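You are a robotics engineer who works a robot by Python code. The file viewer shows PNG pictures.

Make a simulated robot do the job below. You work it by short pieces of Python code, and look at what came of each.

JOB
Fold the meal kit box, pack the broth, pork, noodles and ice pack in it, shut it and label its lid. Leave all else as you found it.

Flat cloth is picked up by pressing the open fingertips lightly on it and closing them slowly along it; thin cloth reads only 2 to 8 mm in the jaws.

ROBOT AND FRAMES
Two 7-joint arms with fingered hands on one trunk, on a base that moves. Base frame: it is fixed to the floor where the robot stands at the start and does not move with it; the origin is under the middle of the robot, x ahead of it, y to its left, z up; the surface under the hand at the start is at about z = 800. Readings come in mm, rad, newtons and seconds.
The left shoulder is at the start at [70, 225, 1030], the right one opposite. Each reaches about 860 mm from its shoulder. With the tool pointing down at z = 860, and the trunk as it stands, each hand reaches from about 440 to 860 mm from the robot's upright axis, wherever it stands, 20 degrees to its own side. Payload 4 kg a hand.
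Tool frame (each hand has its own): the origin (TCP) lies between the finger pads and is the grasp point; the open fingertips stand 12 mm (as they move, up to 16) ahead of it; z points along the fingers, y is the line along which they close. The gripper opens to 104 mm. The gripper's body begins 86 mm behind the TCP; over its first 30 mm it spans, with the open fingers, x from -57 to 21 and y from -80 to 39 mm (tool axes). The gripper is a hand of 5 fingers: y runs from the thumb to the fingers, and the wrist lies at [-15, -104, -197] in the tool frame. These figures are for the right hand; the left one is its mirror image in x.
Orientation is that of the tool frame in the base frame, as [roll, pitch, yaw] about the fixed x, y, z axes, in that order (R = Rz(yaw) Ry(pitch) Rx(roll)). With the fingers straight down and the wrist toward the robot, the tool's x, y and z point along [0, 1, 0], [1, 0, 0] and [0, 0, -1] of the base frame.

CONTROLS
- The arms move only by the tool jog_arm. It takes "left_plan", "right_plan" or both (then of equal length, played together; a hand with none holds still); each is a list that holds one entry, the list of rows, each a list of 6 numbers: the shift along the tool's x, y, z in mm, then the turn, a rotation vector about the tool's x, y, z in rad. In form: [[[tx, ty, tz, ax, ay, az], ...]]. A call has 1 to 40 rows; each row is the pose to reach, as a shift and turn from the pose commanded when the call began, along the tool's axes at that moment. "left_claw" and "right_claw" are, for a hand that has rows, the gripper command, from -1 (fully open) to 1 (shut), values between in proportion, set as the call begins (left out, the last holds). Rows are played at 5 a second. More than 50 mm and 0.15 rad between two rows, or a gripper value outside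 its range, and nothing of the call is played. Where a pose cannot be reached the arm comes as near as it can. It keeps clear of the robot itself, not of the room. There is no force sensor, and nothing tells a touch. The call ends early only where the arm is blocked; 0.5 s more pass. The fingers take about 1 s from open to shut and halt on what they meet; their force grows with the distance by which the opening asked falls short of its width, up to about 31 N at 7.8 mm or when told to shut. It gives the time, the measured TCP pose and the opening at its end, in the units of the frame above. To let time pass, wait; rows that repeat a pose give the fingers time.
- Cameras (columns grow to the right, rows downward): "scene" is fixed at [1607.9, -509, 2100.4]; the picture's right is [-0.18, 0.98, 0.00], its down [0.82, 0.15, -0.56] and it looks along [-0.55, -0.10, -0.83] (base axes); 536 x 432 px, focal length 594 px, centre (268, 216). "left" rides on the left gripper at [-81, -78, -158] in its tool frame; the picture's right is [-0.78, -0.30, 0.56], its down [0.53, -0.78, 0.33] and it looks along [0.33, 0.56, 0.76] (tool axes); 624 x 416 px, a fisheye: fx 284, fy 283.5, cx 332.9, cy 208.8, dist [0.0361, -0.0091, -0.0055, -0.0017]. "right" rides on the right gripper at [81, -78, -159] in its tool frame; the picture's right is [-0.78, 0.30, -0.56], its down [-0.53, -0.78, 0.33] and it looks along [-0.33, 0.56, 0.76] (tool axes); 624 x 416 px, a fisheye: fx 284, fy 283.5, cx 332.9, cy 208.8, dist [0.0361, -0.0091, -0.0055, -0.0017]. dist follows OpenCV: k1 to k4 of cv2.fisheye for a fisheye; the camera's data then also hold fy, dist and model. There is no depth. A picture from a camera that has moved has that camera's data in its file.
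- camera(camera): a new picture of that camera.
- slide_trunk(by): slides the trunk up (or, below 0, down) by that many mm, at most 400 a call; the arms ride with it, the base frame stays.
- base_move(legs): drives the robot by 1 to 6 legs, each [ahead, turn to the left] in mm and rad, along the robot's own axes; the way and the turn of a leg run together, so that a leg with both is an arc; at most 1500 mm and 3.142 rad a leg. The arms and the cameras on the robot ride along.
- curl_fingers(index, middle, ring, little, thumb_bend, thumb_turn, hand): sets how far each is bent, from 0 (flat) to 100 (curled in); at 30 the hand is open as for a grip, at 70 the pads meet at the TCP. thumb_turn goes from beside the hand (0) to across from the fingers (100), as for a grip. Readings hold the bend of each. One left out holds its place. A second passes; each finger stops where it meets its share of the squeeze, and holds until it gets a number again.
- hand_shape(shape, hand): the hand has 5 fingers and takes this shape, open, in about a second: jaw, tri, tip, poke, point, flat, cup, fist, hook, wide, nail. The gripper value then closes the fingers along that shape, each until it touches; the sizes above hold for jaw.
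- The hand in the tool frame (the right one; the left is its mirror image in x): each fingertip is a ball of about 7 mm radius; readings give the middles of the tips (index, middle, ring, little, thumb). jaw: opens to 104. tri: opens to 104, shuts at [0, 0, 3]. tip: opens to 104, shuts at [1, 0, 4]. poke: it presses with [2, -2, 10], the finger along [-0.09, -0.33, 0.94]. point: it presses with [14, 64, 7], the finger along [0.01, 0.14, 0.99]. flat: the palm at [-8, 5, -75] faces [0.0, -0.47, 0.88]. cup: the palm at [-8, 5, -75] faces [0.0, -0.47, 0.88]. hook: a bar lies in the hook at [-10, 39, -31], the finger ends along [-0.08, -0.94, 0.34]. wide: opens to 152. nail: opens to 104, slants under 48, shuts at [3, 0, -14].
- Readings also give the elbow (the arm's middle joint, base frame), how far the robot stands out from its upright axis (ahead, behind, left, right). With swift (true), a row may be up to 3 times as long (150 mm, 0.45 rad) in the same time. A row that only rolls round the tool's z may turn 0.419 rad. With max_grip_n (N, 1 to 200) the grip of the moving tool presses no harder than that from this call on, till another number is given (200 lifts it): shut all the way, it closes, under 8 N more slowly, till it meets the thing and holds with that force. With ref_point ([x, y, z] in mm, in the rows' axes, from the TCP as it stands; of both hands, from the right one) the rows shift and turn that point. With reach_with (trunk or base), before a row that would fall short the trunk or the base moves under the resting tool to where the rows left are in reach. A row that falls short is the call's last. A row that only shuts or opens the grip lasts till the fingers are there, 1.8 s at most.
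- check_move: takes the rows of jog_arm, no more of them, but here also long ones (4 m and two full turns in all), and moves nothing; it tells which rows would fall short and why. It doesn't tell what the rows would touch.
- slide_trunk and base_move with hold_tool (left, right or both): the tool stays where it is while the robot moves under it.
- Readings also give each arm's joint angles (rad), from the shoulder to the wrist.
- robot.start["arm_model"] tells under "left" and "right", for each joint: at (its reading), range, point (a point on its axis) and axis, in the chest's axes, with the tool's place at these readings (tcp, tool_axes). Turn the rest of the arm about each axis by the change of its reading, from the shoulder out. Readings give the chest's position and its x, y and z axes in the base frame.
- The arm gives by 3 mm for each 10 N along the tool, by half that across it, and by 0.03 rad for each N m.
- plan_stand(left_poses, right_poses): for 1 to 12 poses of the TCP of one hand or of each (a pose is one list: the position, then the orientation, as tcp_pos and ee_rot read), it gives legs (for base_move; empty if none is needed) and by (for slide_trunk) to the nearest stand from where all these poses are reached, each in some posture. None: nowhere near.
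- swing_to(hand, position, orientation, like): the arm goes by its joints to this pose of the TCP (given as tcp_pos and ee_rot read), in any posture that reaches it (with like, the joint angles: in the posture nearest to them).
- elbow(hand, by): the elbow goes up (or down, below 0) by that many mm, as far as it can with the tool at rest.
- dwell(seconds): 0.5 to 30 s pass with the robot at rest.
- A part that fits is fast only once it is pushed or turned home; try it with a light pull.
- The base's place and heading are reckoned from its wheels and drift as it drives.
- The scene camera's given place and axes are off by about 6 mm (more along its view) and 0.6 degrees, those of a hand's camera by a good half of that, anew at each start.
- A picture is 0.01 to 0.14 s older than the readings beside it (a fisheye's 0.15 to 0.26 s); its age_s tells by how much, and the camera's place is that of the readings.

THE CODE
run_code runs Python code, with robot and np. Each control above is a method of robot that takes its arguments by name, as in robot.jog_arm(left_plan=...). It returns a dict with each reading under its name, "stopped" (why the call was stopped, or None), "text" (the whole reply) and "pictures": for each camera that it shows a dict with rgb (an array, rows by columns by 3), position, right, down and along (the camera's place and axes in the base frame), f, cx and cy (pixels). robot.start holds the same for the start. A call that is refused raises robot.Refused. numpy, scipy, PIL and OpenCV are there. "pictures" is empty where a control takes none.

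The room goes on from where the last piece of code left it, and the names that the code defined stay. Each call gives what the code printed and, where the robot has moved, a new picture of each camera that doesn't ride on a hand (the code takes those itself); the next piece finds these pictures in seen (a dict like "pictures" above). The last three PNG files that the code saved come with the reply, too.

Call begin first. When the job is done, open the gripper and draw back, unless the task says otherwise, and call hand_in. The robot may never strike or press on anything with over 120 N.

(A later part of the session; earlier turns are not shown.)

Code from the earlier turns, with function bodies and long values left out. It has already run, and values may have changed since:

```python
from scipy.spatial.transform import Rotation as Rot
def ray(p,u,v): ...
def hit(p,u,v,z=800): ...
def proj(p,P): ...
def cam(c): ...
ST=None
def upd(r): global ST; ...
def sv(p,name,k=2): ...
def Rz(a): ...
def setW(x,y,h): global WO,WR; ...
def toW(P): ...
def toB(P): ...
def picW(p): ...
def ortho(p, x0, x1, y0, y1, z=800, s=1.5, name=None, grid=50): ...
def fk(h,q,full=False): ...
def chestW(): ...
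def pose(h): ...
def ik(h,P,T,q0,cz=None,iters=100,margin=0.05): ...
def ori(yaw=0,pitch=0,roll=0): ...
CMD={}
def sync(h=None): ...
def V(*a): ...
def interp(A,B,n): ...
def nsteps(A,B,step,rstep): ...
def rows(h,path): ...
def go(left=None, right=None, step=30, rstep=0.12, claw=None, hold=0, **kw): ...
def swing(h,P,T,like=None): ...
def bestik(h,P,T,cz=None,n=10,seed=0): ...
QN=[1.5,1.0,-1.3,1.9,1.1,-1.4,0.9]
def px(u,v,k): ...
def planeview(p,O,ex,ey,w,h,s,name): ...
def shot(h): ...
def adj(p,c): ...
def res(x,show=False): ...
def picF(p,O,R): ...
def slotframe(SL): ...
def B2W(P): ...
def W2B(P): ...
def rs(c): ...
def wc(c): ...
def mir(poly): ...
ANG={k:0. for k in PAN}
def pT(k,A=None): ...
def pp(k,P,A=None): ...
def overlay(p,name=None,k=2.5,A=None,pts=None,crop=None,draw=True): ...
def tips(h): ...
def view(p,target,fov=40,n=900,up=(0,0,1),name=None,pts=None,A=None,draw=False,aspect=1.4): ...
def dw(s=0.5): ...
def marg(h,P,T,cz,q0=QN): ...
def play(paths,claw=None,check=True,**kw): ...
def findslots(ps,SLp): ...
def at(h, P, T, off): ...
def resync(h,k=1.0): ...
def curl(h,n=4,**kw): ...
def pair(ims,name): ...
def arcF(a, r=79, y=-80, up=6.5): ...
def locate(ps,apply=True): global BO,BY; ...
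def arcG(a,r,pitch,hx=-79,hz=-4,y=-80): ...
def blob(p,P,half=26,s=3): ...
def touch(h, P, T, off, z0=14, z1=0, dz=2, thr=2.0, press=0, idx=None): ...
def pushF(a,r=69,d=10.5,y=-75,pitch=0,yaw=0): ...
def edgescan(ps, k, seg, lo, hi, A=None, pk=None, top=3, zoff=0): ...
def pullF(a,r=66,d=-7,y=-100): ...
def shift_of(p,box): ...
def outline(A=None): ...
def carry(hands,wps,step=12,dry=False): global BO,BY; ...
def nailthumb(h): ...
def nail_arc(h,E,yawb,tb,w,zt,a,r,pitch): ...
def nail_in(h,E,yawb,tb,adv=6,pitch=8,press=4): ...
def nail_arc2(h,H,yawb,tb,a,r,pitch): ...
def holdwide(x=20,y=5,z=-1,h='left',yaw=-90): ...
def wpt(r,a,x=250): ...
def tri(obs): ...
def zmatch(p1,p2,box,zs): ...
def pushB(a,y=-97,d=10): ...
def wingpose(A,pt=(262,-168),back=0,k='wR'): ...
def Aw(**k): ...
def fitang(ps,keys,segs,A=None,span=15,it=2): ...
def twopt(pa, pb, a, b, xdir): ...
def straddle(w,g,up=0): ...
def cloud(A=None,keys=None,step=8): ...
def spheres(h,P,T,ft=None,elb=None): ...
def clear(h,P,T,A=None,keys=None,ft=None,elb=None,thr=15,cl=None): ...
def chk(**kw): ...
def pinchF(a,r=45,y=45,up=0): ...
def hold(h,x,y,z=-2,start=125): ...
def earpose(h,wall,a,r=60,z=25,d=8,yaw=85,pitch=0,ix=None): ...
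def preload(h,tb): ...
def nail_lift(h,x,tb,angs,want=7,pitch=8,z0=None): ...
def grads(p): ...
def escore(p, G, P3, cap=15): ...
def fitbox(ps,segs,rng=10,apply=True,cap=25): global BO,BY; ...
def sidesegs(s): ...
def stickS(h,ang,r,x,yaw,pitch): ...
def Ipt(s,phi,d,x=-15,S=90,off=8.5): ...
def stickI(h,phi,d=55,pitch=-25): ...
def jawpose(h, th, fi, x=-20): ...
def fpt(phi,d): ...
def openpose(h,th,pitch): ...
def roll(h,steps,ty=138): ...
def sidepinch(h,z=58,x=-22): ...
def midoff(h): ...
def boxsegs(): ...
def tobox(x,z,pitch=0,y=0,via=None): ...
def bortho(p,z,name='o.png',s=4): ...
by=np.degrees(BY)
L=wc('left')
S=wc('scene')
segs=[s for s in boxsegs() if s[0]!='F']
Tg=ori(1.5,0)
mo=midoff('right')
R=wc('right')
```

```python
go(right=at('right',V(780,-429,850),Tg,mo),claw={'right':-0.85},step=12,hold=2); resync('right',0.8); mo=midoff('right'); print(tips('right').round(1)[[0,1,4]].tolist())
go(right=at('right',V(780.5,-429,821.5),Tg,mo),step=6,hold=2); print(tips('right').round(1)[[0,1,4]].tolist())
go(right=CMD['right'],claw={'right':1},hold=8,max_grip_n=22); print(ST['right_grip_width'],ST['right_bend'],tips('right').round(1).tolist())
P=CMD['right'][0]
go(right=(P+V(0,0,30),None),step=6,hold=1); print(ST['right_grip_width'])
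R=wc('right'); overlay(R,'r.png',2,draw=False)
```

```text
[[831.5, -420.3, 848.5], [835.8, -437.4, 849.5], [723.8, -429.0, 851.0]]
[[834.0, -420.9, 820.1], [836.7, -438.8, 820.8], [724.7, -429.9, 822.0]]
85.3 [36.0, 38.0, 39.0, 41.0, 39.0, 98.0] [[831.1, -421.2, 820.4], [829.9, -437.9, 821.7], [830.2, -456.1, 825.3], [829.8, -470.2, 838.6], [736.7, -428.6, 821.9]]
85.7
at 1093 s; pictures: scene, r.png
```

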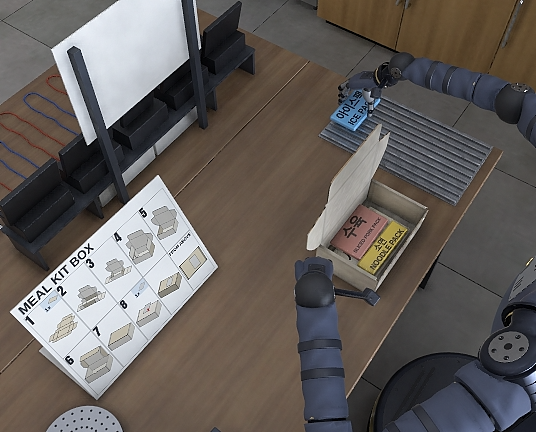

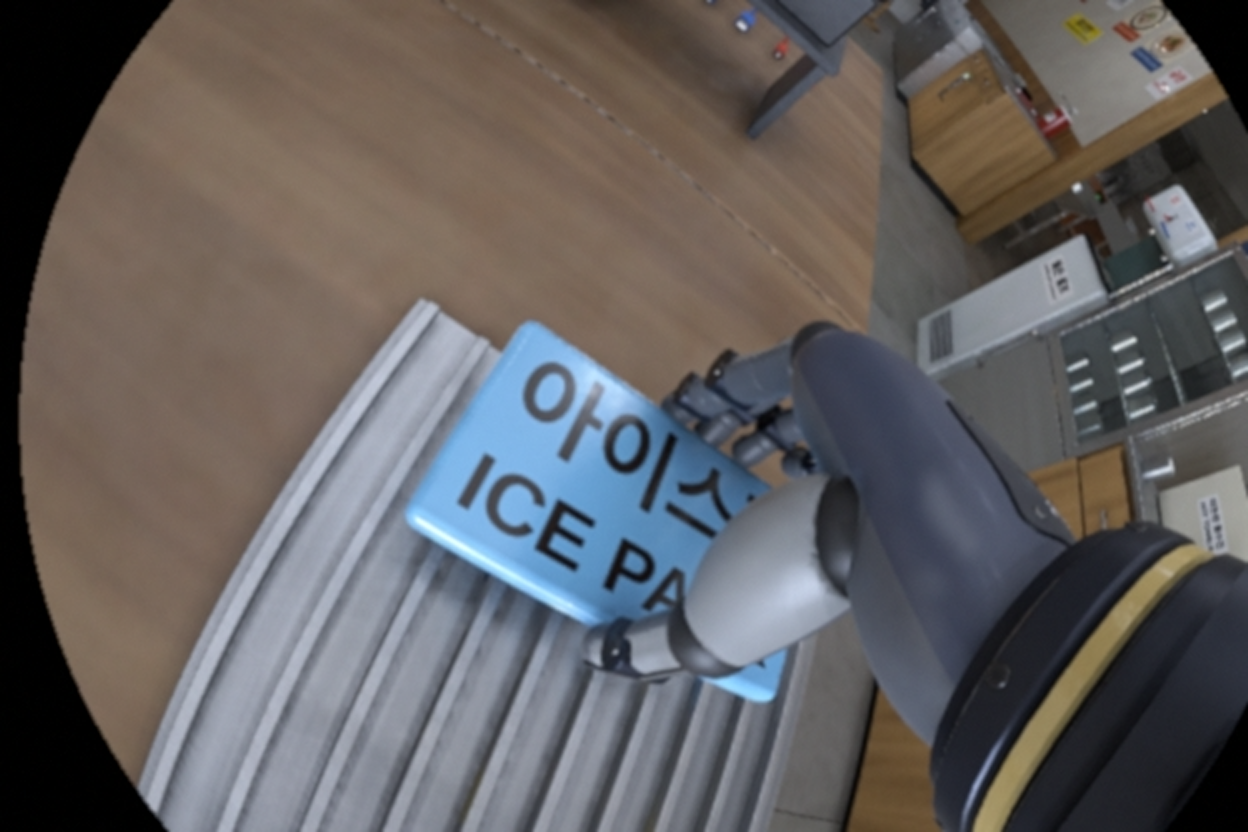

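```python
mo=midoff('right'); print(mo)
go(right=[at('right',V(780,-429,900),Tg,mo),at('right',V(660,-429,915),Tg,mo)],step=20,hold=1)
upd(robot.base_move(legs=[[-60,0]])); sync()
print(toW([*ST['robot x, y, heading'][:2],0]),pose('right')[0],ST['right_grip_width'])
T=ori(by,0)
go(right=[at('right',V(515,-390,925),Tg,mo),at('right',B2W([-5,0,120]),T,mo)],step=20,hold=1); resync('right',0.8)
R=wc('right');L=wc('left')
fitbox([R,L],[s for s in boxsegs() if s[0]!='F'],rng=4,apply=False)
overlay(R,'r.png',2);overlay(L,'l.png',2)
print(ST['right_grip_width'],W2B(tips('right')).round(1).tolist())
```

```text
[-0.4  2.2  4.1]
[-8.2 -1.3  0. ] [ 596.8 -428.6  918.2] 85.1
fit [-2. -2. -0.] score 5.5
85.1 [[42.3, 7.2, 118.7], [40.6, -8.5, 119.8], [41.6, -25.5, 122.3], [39.6, -40.8, 136.7], [-52.3, 1.9, 119.3]]
at 1102 s; pictures: scene, r.png, l.png
```

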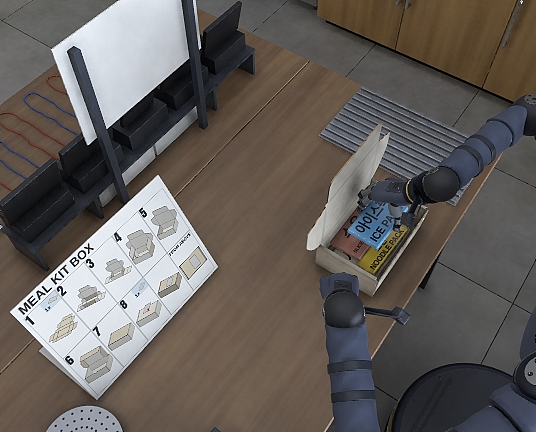

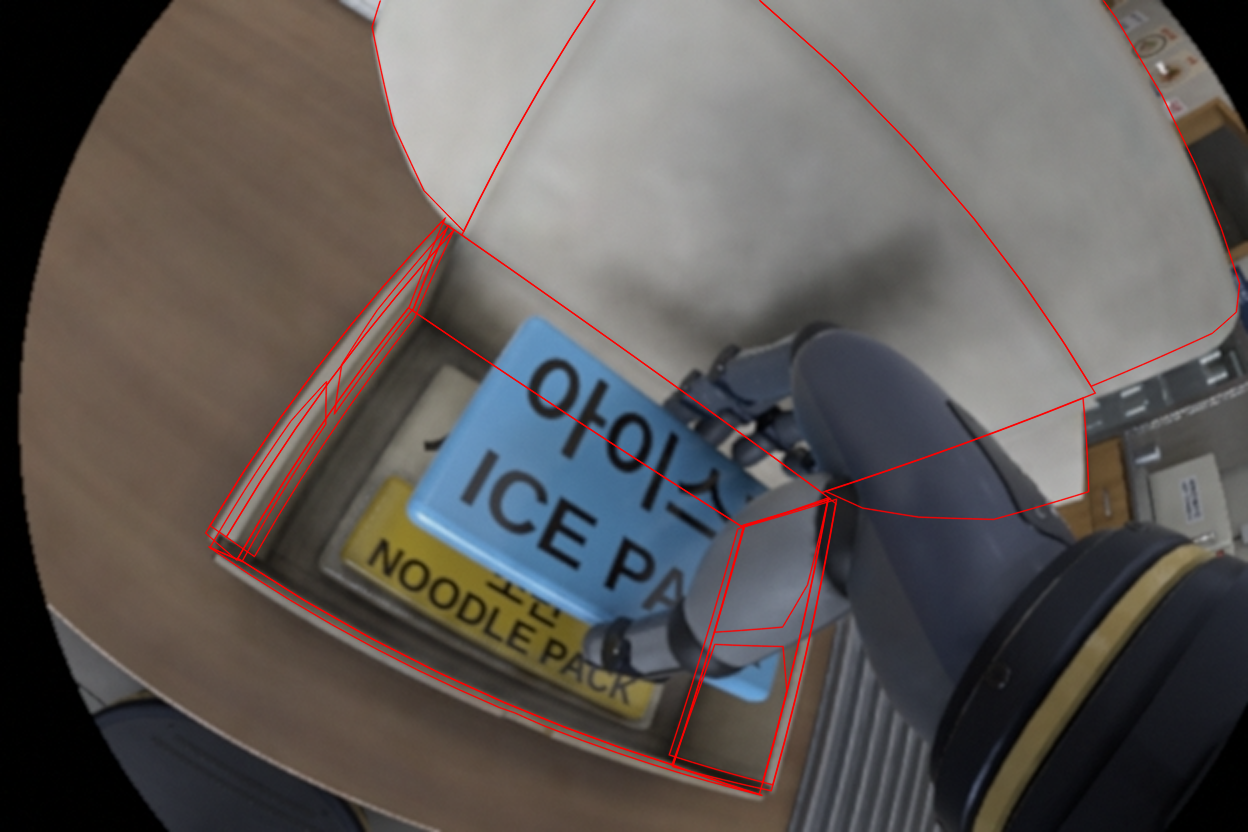

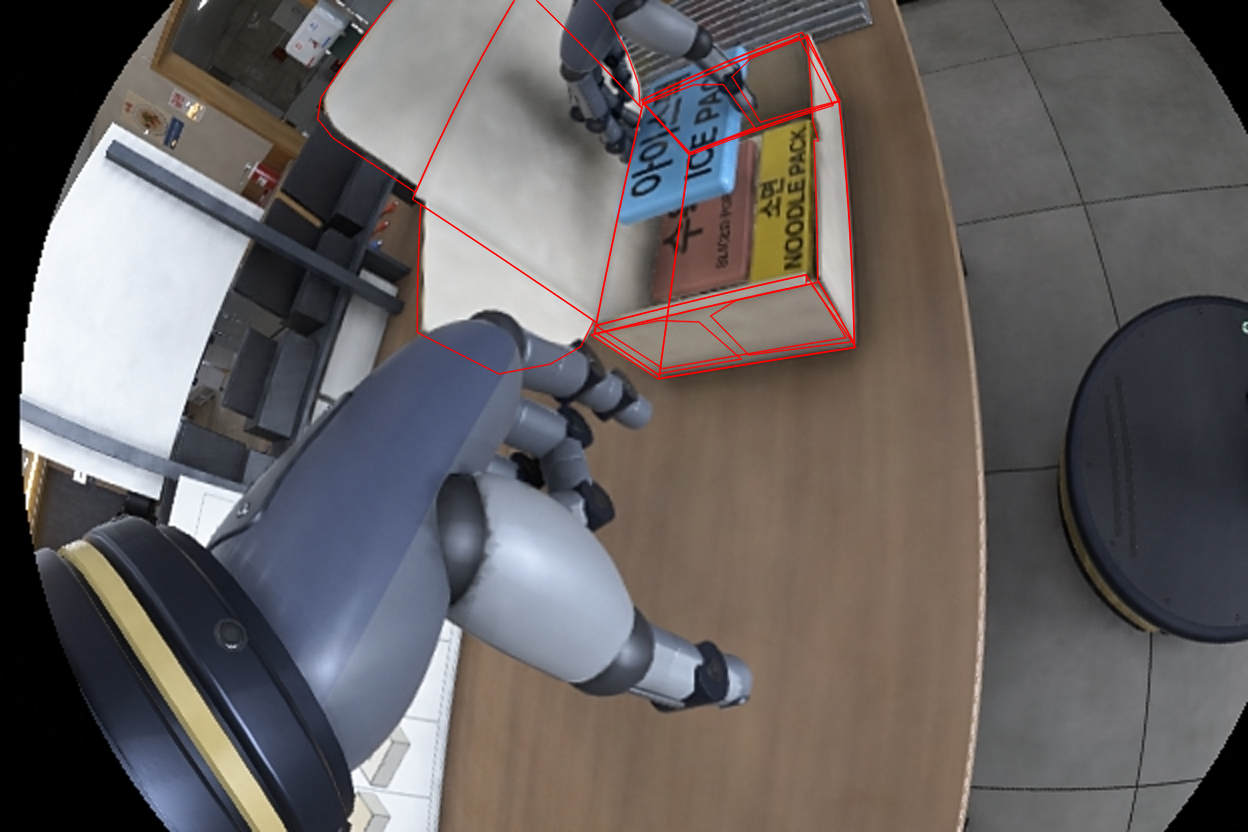

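```python
BO=B2W([-1.5,-1.5,0])
for z,st in ((90,12),(60,10),(45.5,5)):
    go(right=at('right',B2W([3,0,z]),T,mo),step=st,hold=1); print(W2B(tips('right'))[[0,1,4]].round(1).tolist(),ST['right_grip_width'])
    if z==90: resync('right',0.8)
L=wc('left');overlay(L,'l.png',3,crop=(230,0,470,220),draw=False)
R=wc('right');overlay(R,'r.png',2,draw=False)
```

```text
[[48.5, 5.9, 89.1], [47.8, -11.1, 90.2], [-45.1, -0.9, 89.9]] 85.2
[[49.1, 6.8, 60.8], [48.4, -10.2, 61.9], [-44.5, 0.2, 61.6]] 85.0
[[50.2, 7.8, 45.2], [49.5, -9.2, 46.3], [-43.4, 1.0, 46.0]] 85.0
at 1105 s; pictures: scene, l.png, r.png
```

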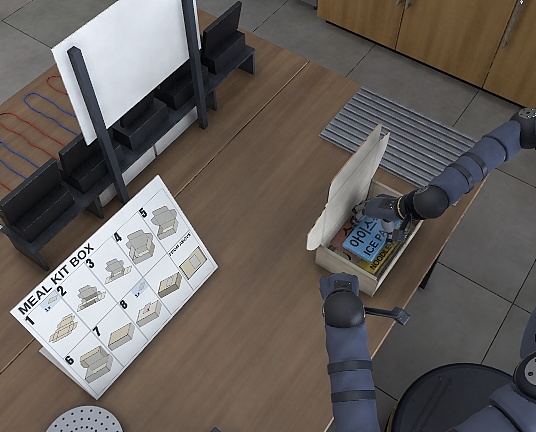

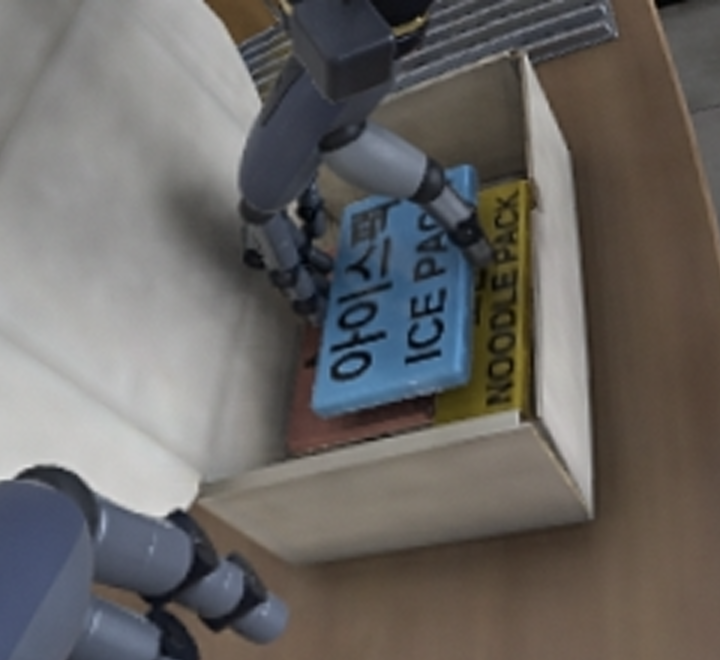

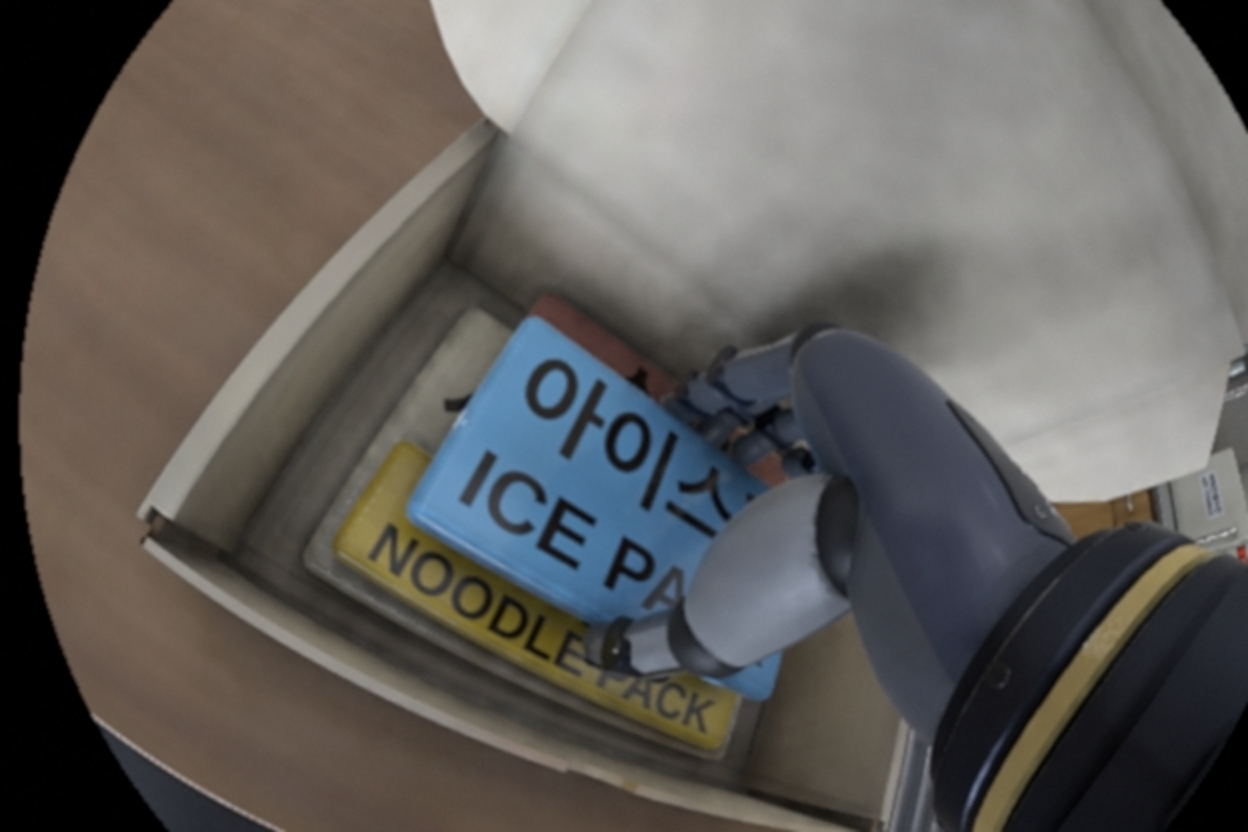

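```python
for z in (43.5,41.5,39.5):
    go(right=at('right',B2W([3,0,z]),T,mo),step=3,hold=1); t=W2B(tips('right')); lag=(pose('right')[0]-CMD['right'][0])[2]; print(z,round(lag,1),t[[0,1,4]].round(1).tolist(),ST['right_grip_width'])
    if lag>1.3: break
go(right=CMD['right'],claw={'right':-0.85},hold=5,max_grip_n=200); print(ST['right_grip_width'],W2B(tips('right'))[[0,1,4]].round(1).tolist())
go(right=at('right',B2W([1,0,125]),T,mo),step=8,hold=1)
L=wc('left');overlay(L,'l.png',3,crop=(230,0,470,220),draw=False)
R=wc('right');overlay(R,'r.png',2)
```

```text
43.5 1.1 [[49.7, 6.8, 44.0], [49.0, -10.2, 45.1], [-43.9, 0.0, 44.8]] 85.0
41.5 0.4 [[50.1, 6.6, 41.3], [49.4, -10.4, 42.4], [-43.5, -0.1, 42.1]] 84.9
39.5 0.6 [[50.7, 5.8, 39.4], [49.9, -10.0, 40.6], [-44.2, 0.7, 40.2]] 83.8
95.9 [[54.4, 6.6, 39.8], [57.1, -10.4, 42.7], [-54.0, 0.9, 41.5]]
at 1111 s; pictures: scene, l.png, r.png
```

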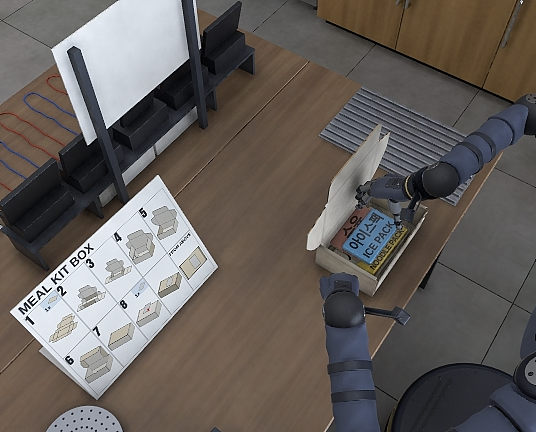

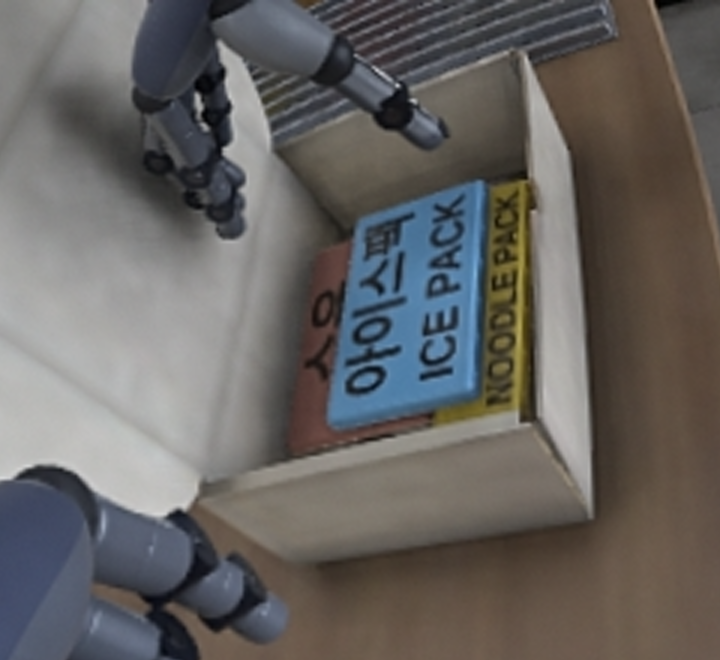

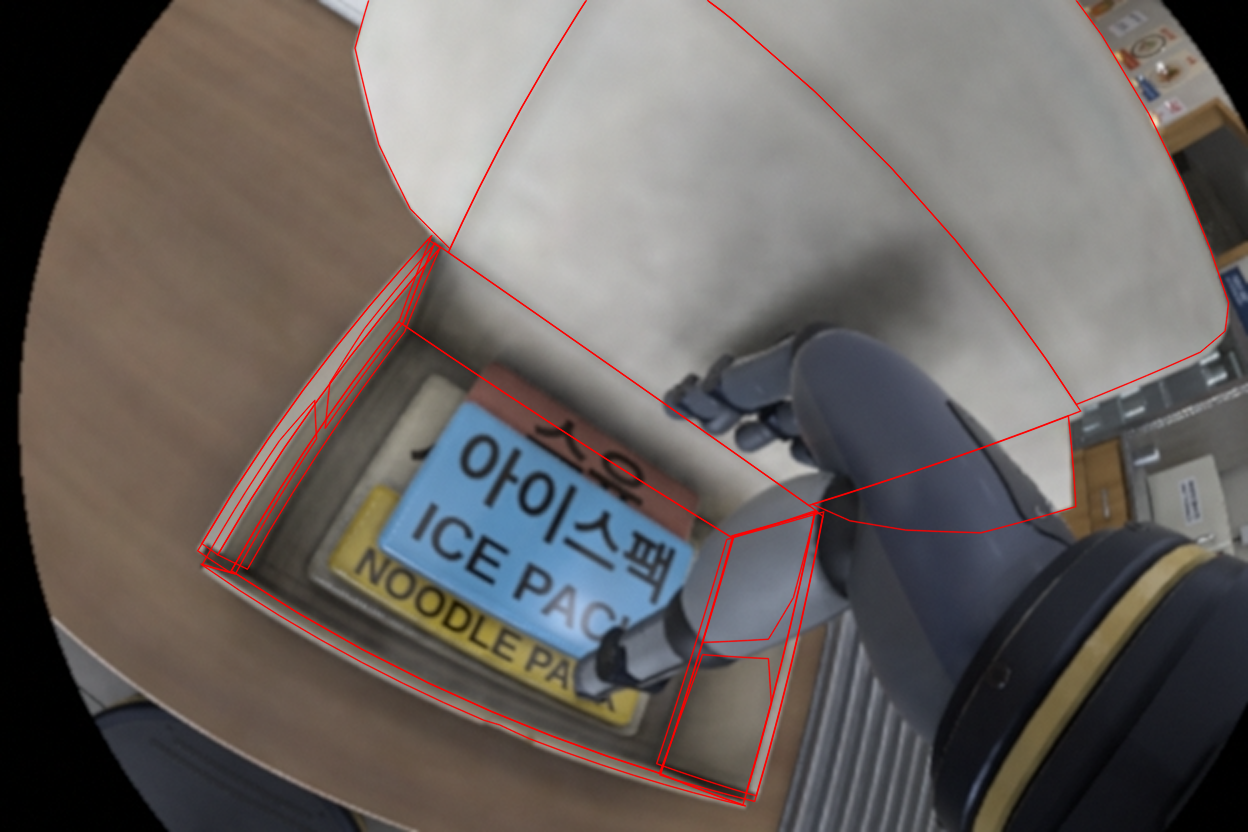

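```python
go(right=(V(470,-200,1000),ori(15,10)),step=25)
upd(robot.hand_shape(shape='poke',hand='right')); dw(1.5)
upd(robot.hand_shape(shape='flat',hand='left')); dw(1.0)
curl('left',index=0,middle=100,ring=100,little=100,thumb_bend=100)
print(ST['right_fingertips'],ST['right_bend']); print(ST['left_fingertips'],ST['left_bend'])
pk=np.array(ST['right_fingertips'][0]); ixL=np.array(ST['left_fingertips'][0])
print(QN)
def lidpt(s,y,off,A): return pp('lid',[[163+s,y,off]],A)[0]
def tuckpt(d,y,off,A): return pp('tuck',[[325+d,y,off]],A)[0]
for cz in (1208,1300,1400):
  for yaw,pit in ((10,19),(25,19),(25,35)):
    T=ori(yaw,pit); o=[]
    for th,ps in ((0,0),(18,0),(18,45),(18,95)):
        P,_=at('right',tuckpt(62,-20,-8.5,Aw(lid=th,tuck=ps)),T,pk); o.append(round(marg('right',P,T,cz)[0],2))
    print(cz,yaw,pit,o)
```

```text
right err [-0.1  0.4  4.3] 0.005
[[2.0, 0.8, 3.3], [-8.5, -3.6, -46.9], [-25.2, -6.9, -54.7], [-37.3, -8.1, -60.5], [5.8, -3.6, -40.5]] [71.0, 93.0, 95.0, 96.0, 100.0, 100.0]
[[-12.5, 95.9, -25.2], [10.2, -7.1, -56.0], [25.3, -9.9, -63.1], [38.9, -11.2, -67.3], [-39.8, 45.0, -57.7]] [0.0, 100.0, 100.0, 100.0, 100.0, 26.0]
[1.5, 1.0, -1.3, 1.9, 1.1, -1.4, 0.9]
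1208 10 19 [np.float64(0.58), np.float64(0.32), np.float64(0.17), np.float64(0.15)]
1208 25 19 [np.float64(0.63), np.float64(0.36), np.float64(0.21), np.float64(0.18)]
1208 25 35 [np.float64(0.48), np.float64(0.22), np.float64(0.09), np.float64(0.09)]
1300 10 19 [np.float64(0.57), np.float64(0.32), np.float64(0.2), np.float64(0.23)]
1300 25 19 [np.float64(0.62), np.float64(0.36), np.float64(0.23), np.float64(0.26)]
1300 25 35 [np.float64(0.52), np.float64(0.27), np.float64(0.17), np.float64(0.24)]
1400 10 19 [np.float64(0.66), np.float64(0.42), np.float64(0.34), np.float64(0.42)]
1400 25 19 [np.float64(0.7), np.float64(0.46), np.float64(0.36), np.float64(0.44)]
1400 25 35 [np.float64(0.65), np.float64(0.43), np.float64(0.37), np.float64(0.48)]
at 1123 s; pictures: scene
```

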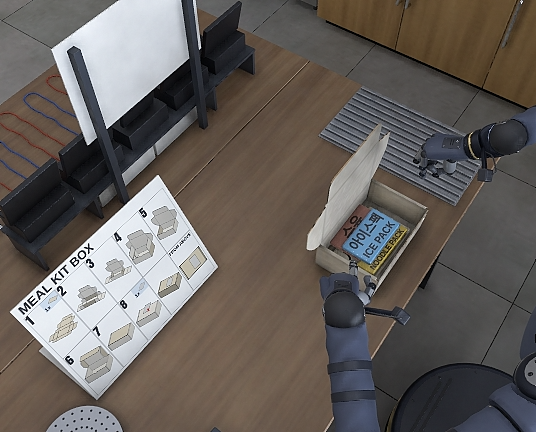

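```python
def wingpt(k,s,d,off,A):
    sg=1 if k=='wL' else -1
    return pp(k,[[163+s,sg*(118+d),off]],A)[0]
def mg(h,PT,cz,dx=0): return round(float(marg(h,PT[0]+V(dx,0,0),PT[1],cz)[0]),2)
def corner(h,th,ph,st=125,si=125,d=52,yi=70,tilt=0,gi=0,D=None):
    sg=1 if h=='left' else -1; k='wL' if sg>0 else 'wR'; A=Aw(lid=th,**{k:ph})
    a=wingpt(k,st,d,-8.5,A); b=lidpt(si,sg*yi,-8.5-gi,A); Dd=D or np.linalg.norm(b-a)
    ta=V(0,-Dd/2,2.5); tb=V(-6*sg,Dd/2,3.5)
    zs=lidpt(0,0,0,A)-lidpt(1,0,0,A); u=(b-a)/np.linalg.norm(b-a)
    xd=np.cross(u,zs); P,T=twopt(a,b,ta,tb,xd)
    Rr=Rot.from_rotvec(u*np.radians(tilt)*sg).as_matrix(); m=(a+b)/2
    return (m+Rr@(P-m),Rr@T),Dd
for dx in (0,80):
  for cz in (1208,1300,1400):
    o={}
    o['supL']=[mg('left',at('left',lidpt(135,95,8.5,Aw(lid=18)),ori(y,p),ixL),cz,dx) for y,p in ((-40,28),(-40,10),(-60,10),(-20,10))]
    o['wR']=[mg('right',at('right',wingpt('wR',112,60,-8.5,Aw(wR=w)),ori(45,19),pk),cz,dx) for w in (0,50,95)]
    o['wL']=[mg('left',at('left',wingpt('wL',112,60,-8.5,Aw(wL=w)),ori(-45,19),pk*V(-1,1,1)),cz,dx) for w in (0,50,95)]
    for h in ('right','left'):
        o['c'+h]=[mg(h,corner(h,th,96,si=si)[0],cz,dx) for th,si in ((0,125),(25,125),(50,125),(50,100))]
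    print(dx,cz,o)
for tl in (-20,0,20): print(tl,corner('right',0,96,tilt=tl))
```

```text
0 1208 {'supL': [0.34, 0.35, 0.59, 0.24], 'wR': [0.91, 0.69, 0.56], 'wL': [0.76, 0.56, 0.5], 'cright': [0.76, 0.3, 0.21, 0.18], 'cleft': [0.82, 0.37, 0.3, 0.35]}
0 1300 {'supL': [0.52, 0.45, 0.69, 0.35], 'wR': [1.01, 0.78, 0.65], 'wL': [0.85, 0.65, 0.59], 'cright': [0.8, 0.41, 0.45, 0.38], 'cleft': [0.86, 0.48, 0.53, 0.53]}
0 1400 {'supL': [0.8, 0.66, 0.88, 0.56], 'wR': [0.98, 0.98, 0.6], 'wL': [0.98, 0.84, 0.79], 'cright': [0.94, 0.63, 0.78, 0.67], 'cleft': [0.85, 0.7, 0.85, 0.81]}
80 1208 {'supL': [0.63, 0.65, 0.93, 0.52], 'wR': [1.1, 1.03, 0.89], 'wL': [1.04, 0.89, 0.82], 'cright': [0.93, 0.59, 0.45, 0.44], 'cleft': [0.76, 0.66, 0.52, 0.59]}
80 1300 {'supL': [0.79, 0.75, 1.02, 0.62], 'wR': [1.06, 1.08, 0.98], 'wL': [1.01, 0.98, 0.91], 'cright': [1.08, 0.7, 0.67, 0.62], 'cleft': [0.75, 0.76, 0.73, 0.76]}
80 1400 {'supL': [1.03, 0.95, 1.0, 0.81], 'wR': [0.8, 1.01, 1.09], 'wL': [0.9, 0.93, 0.97], 'cright': [1.01, 0.91, 0.99, 0.9], 'cleft': [0.69, 0.86, 0.82, 0.75]}
-20 ((array([ 579.5, -181.2, 1012.6]), array([[-0.6,  0.8, -0.2],
       [ 0.8,  0.6,  0.3],
       [ 0.3, -0. , -0.9]])), np.float64(79.60204454934639))
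0 ((array([ 579. , -180.5, 1013.8]), array([[-0.6,  0.8,  0. ],
       [ 0.8,  0.6,  0. ],
       [ 0. ,  0. , -1. ]])), np.float64(79.60204454934639))
20 ((array([ 578.2, -179.6, 1014.6]), array([[-0.6,  0.8,  0.2],
       [ 0.8,  0.6, -0.3],
       [-0.3,  0. , -0.9]])), np.float64(79.60204454934639))
at 1123 s; pictures: none, as the robot has not moved
```

```python
upd(robot.slide_trunk(by=150)); sync()
upd(robot.base_move(legs=[[-60,0]])); sync()
print(toW([*ST['robot x, y, heading'][:2],0]),ST['chest position'][2],pose('right')[0],pose('left')[0])
go(right=(V(470,-160,1010),ori(10,19)),left=at('left',B2W([-40,130,200]),ori(-45,20),ixL),step=25,hold=1)
dw(0.5); R=wc('right');L=wc('left')
for ps in ([R],[L],[R,L]): fitbox(ps,boxsegs(),rng=5,apply=False)
overlay(R,'r.png',2);overlay(L,'l.png',2)
```

```text
[-69.2  -3.2   0. ] 1350.0 [ 411.4 -198.7 1153.9] [ 380.8  200.4 1136.6]
left err [-0.4 -1.4 -2.6] 0.004
fit [ 0.  -0.5 -0. ] score 12.0
fit [-0.5  4.5  0.1] score 14.3
fit [-0.5  5.  -0. ] score 11.8
at 1130 s; pictures: scene, r.png, l.png
```

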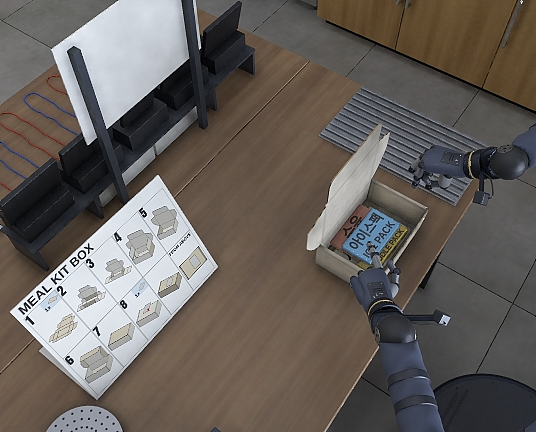

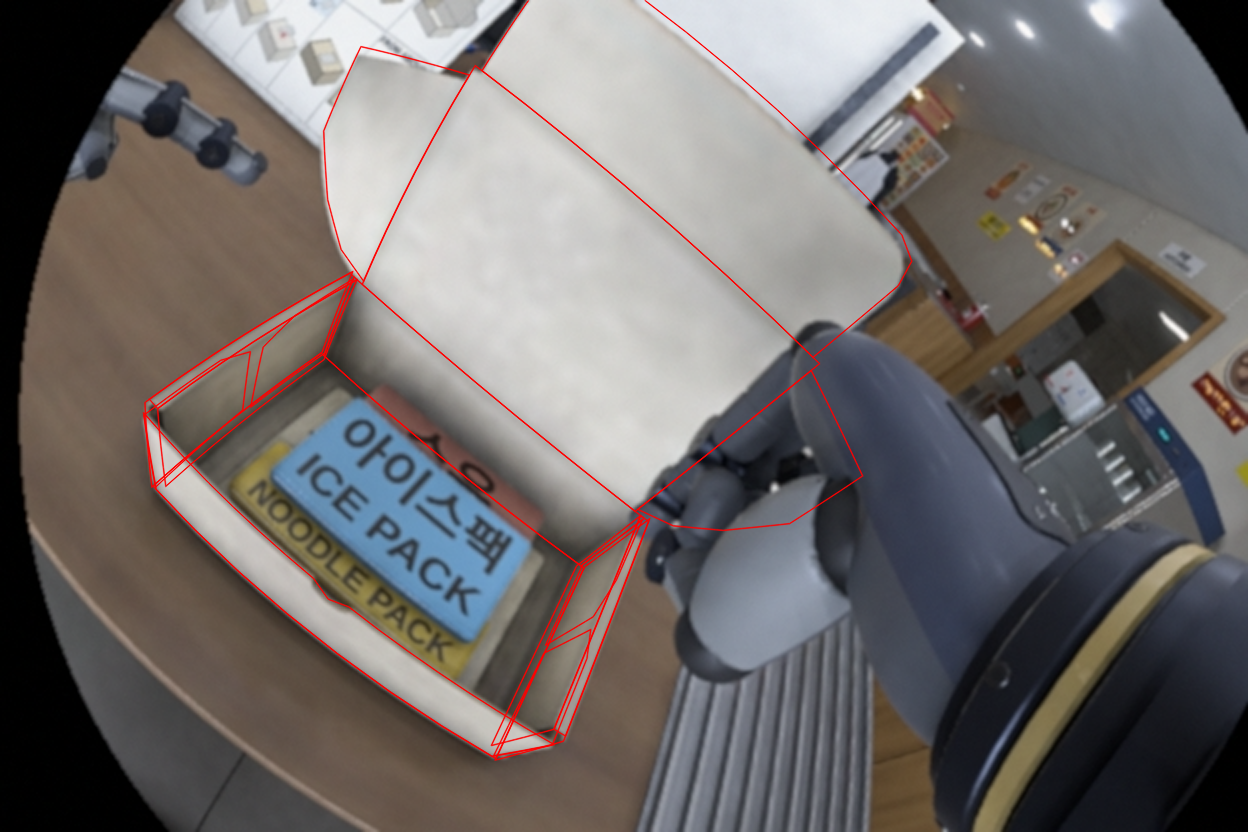

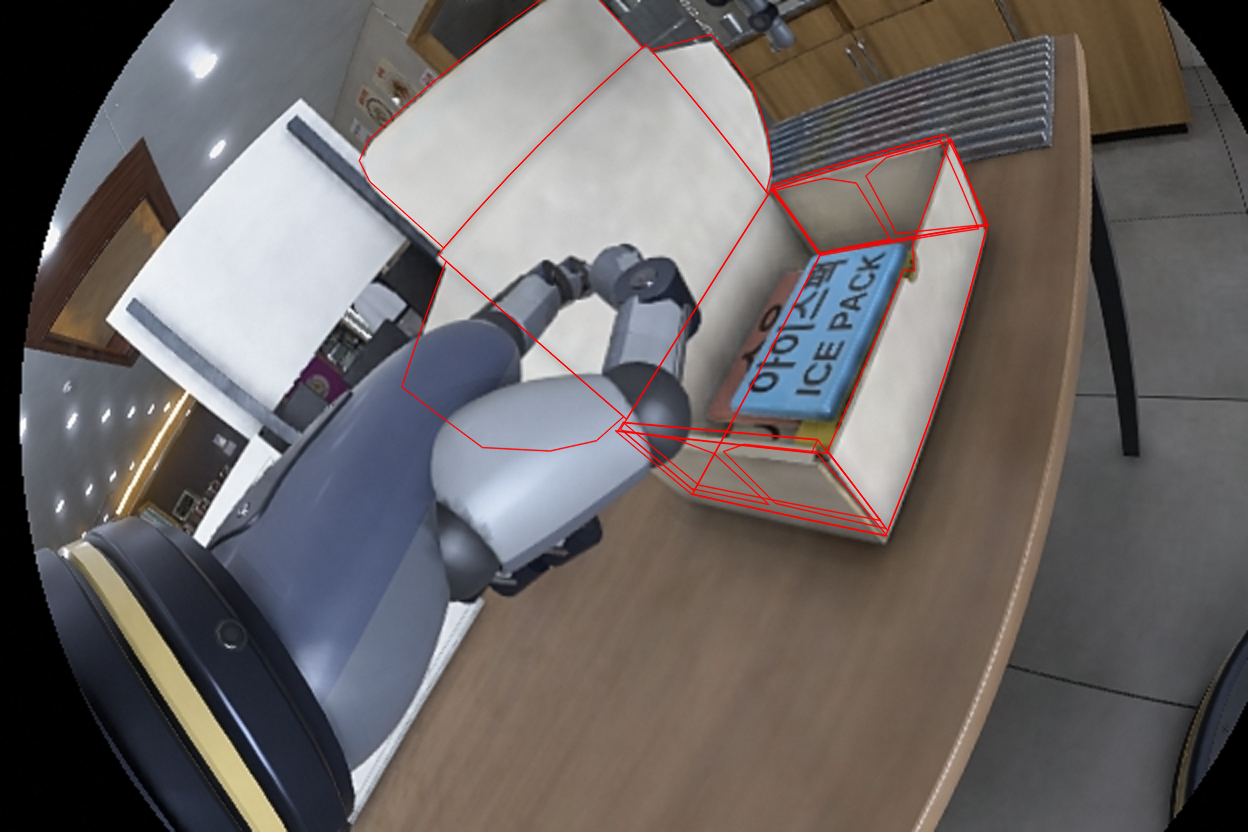

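```python
BO=B2W([-0.3,2,0])
A=Aw(lid=16,tuck=97); cl=cloud(A,['lid','tuck','wL','wR','SL','TL','F'])
for s,y,yaw,pit in ((135,95,-45,20),(125,105,-45,28),(125,108,-55,35),(120,108,-45,40),(115,105,-45,40),(125,110,-55,45)):
    PT=at('left',lidpt(s,y,8.5,A),ori(yaw,pit),ixL)
    print(s,y,yaw,pit,clear('left',*PT,cl=cl,thr=20),mg('left',PT,1350))
Tp=ori(20,19)
for th,ps in ((0,0),(16,5),(16,30),(16,60),(16,97)):
    A=Aw(lid=th,tuck=ps); PT=at('right',tuckpt(60,-20,-8.5,A),Tp,pk)
    print(th,ps,clear('right',*PT,A=A,keys=['lid','tuck','wR'],thr=20),mg('right',PT,1350))
```

```text
135 95 -45 20 {('f0', 'lid'): 1, ('f0', 'tuck'): 1, ('f0', 'wL'): 11, ('f4', 'tuck'): 4} 0.85
125 105 -45 28 {('f0', 'lid'): 1, ('f0', 'wL'): 7, ('f0', 'tuck'): 19, ('f4', 'tuck'): 12, ('palm', 'wL'): 20} 0.95
125 108 -55 35 {('f0', 'lid'): 1, ('f0', 'wL'): 5, ('f2', 'wL'): 14, ('palm', 'wL'): 11} 0.95
120 108 -45 40 {('f0', 'lid'): 0, ('f0', 'wL'): 5} 1.01
115 105 -45 40 {('f0', 'lid'): 1, ('f0', 'wL'): 7} 0.99
125 110 -55 45 {('f0', 'lid'): 1, ('f0', 'wL'): 3, ('f2', 'wL'): 17, ('palm', 'wL'): 15} 1.0
0 0 {('f0', 'tuck'): 1, ('f4', 'tuck'): 18} 0.87
16 5 {('f0', 'tuck'): 1} 0.6
16 30 {('f0', 'tuck'): 1} 0.52
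16 60 {('f0', 'tuck'): 1} 0.48
16 97 {('f0', 'tuck'): 1} 0.53
at 1130 s; pictures: none, as the robot has not moved
```

```python
A16=Aw(lid=16); Ts=ori(-45,36)
sup=at('left',lidpt(122,104,8.5,A16),Ts,ixL)
def tk(th,ps,d=60,off=-8.5,y=-20): return at('right',tuckpt(d,y,off,Aw(lid=th,tuck=ps)),Tp,pk)
go(left=[(sup[0]+V(-25,20,0),Ts),sup,sup,sup],right=[at('right',B2W([10,-40,350]),Tp,pk),at('right',B2W([104,-20,350]),Tp,pk),tk(0,0,off=-22),tk(0,0,off=-22)],step=25,hold=1)
resync('left',0.8);resync('right',0.8)
go(left=sup,right=[tk(0,0),tk(8,3),tk(16,6),tk(16,20),tk(16,35),tk(16,50)],step=10,hold=2)
dw(0.5);R=wc('right');L=wc('left');S=wc('scene'); A=Aw(lid=16,tuck=50)
overlay(R,'r.png',2,A=A);overlay(L,'l.png',2,A=A);overlay(S,'s.png',4,A=A,crop=(260,80,530,330))
print(W2B(tips('left'))[0],ST['left_bend'],W2B(tips('right'))[0],ST['right_bend'])
```

```text
[ 42.6 106.9 200.2] [0.0, 100.0, 100.0, 100.0, 100.0, 26.0] [ -9.8 -17.4 269.5] [70.0, 93.0, 95.0, 96.0, 100.0, 100.0]
at 1138 s; pictures: scene, r.png, l.png, s.png
```

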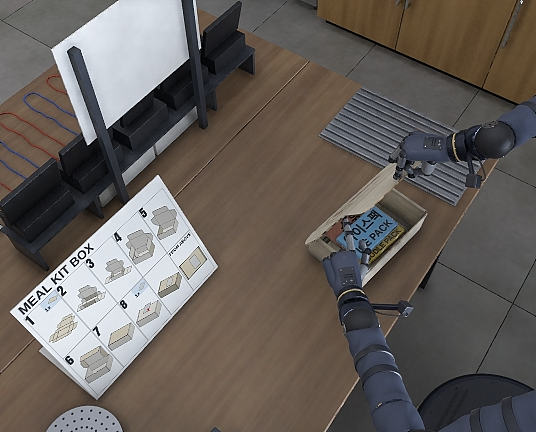

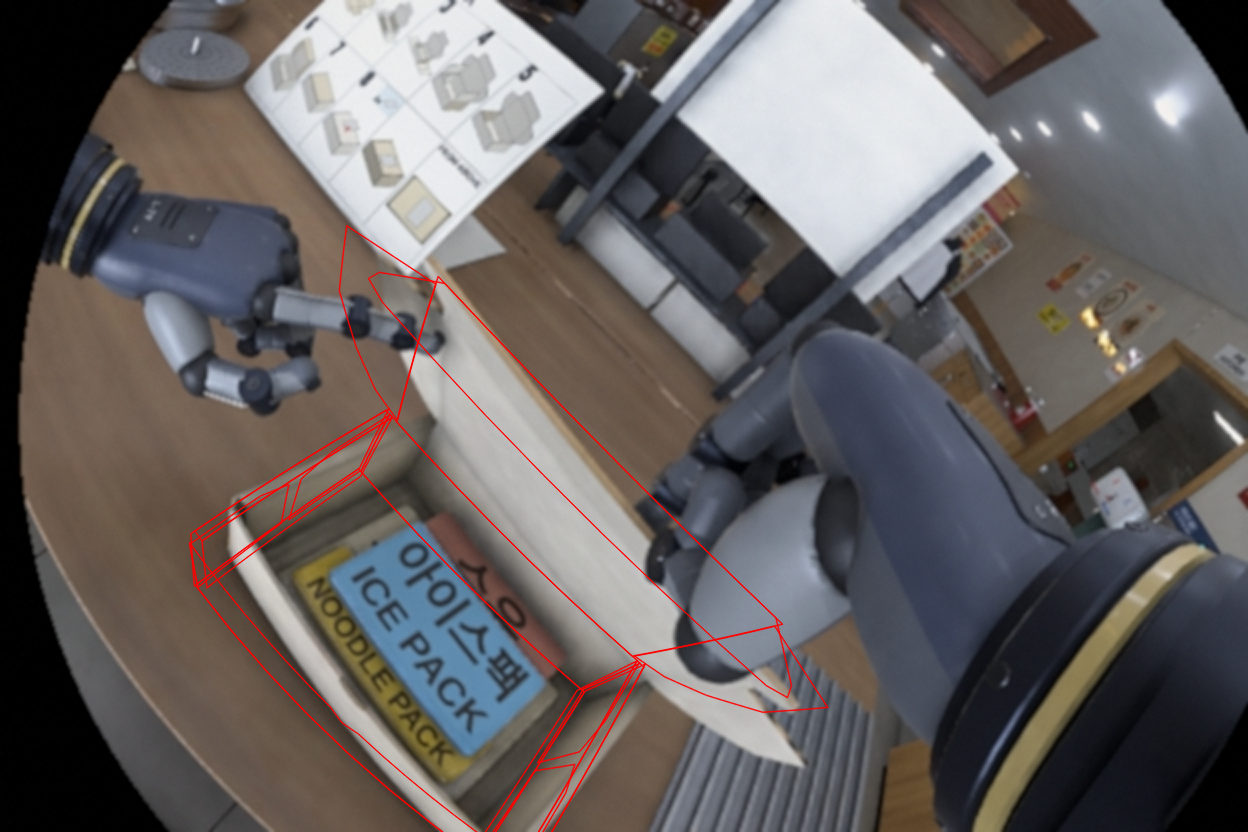

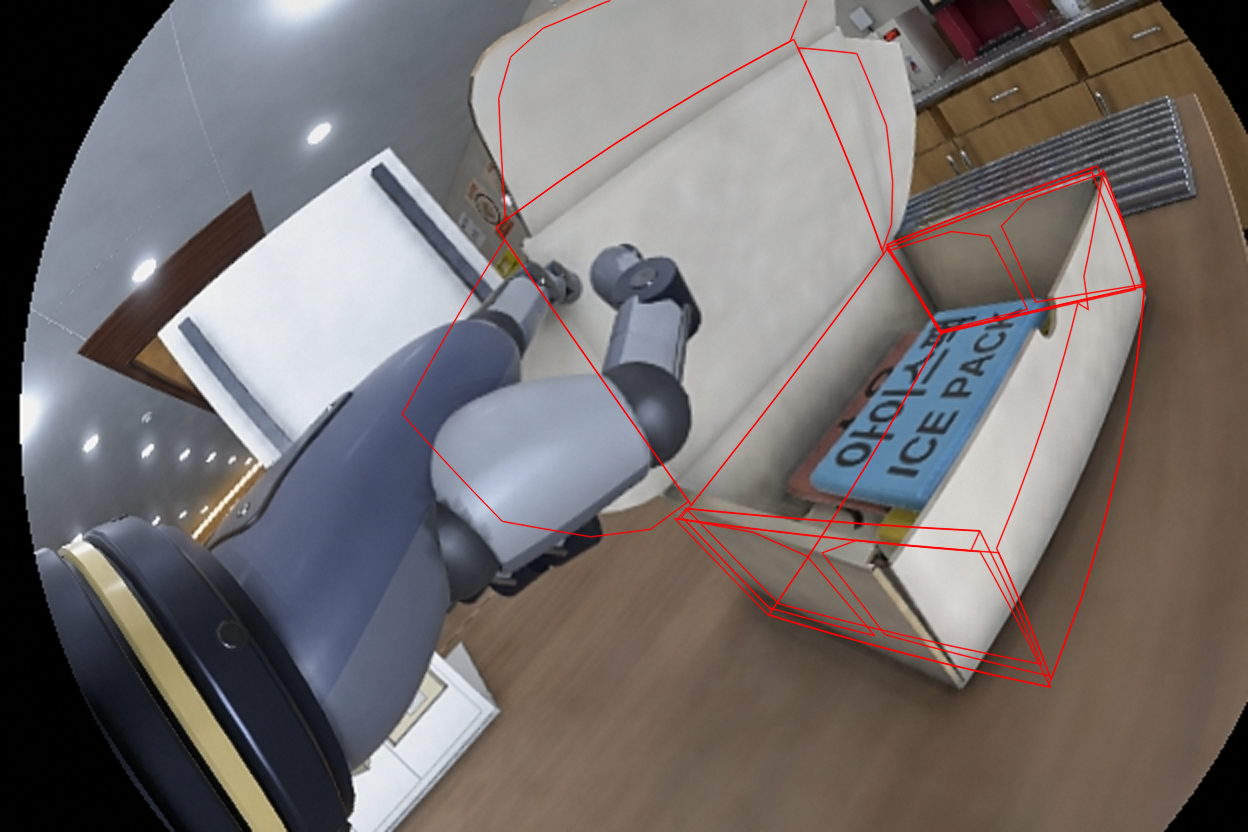

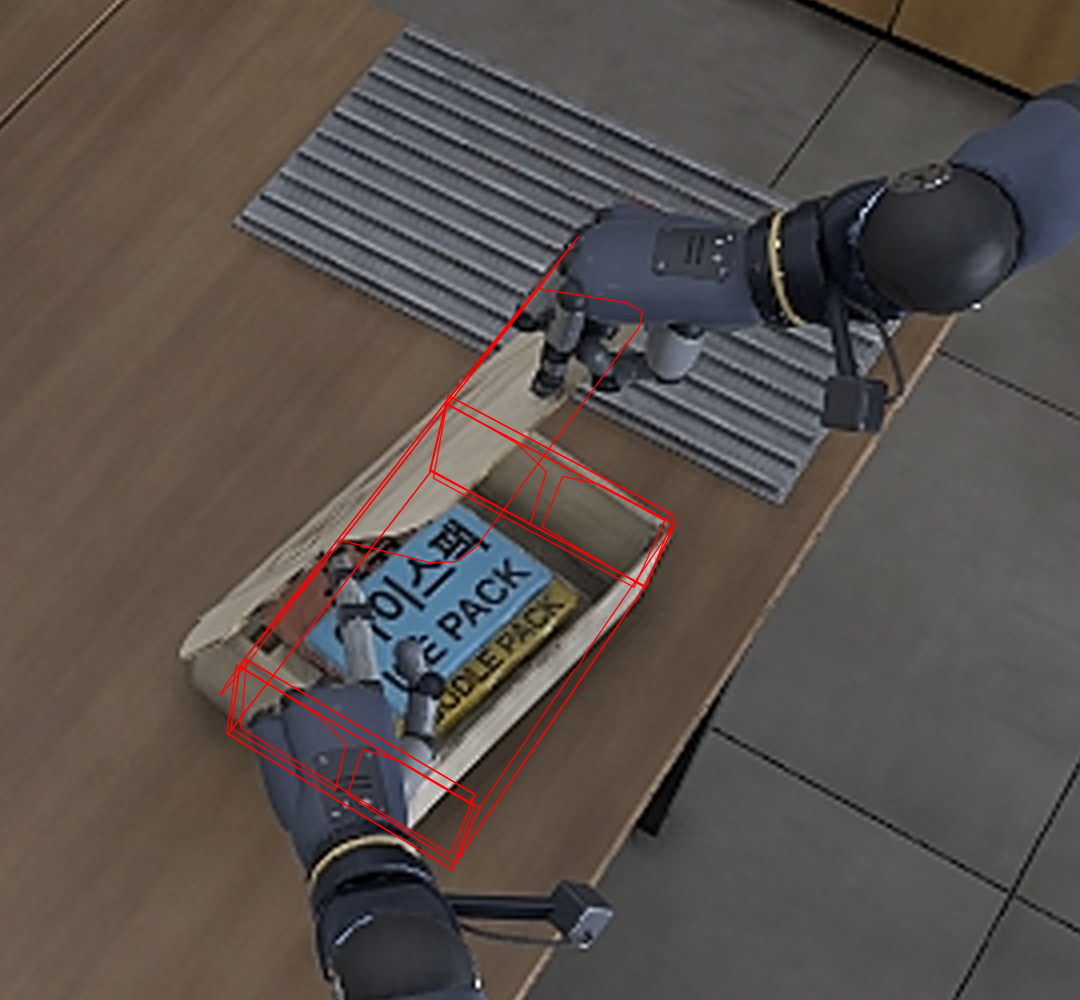

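```python
P=CMD['right'][0]
go(right=[(P+V(20,0,12),None),(P+V(45,0,35),None),(P+V(55,0,90),None)],step=10,hold=1)
go(left=(sup[0]+V(-60,30,0),Ts),right=(V(470,-160,1160),ori(10,19)),step=25)
go(right=(V(450,-160,1020),ori(10,19)),step=25,hold=1)
dw(0.5);R=wc('right');L=wc('left');S=wc('scene')
bortho(R,81,'o.png')
overlay(L,'l.png',2);overlay(R,'r.png',2)
```

```text
at 1146 s; pictures: scene, o.png, l.png, r.png
```

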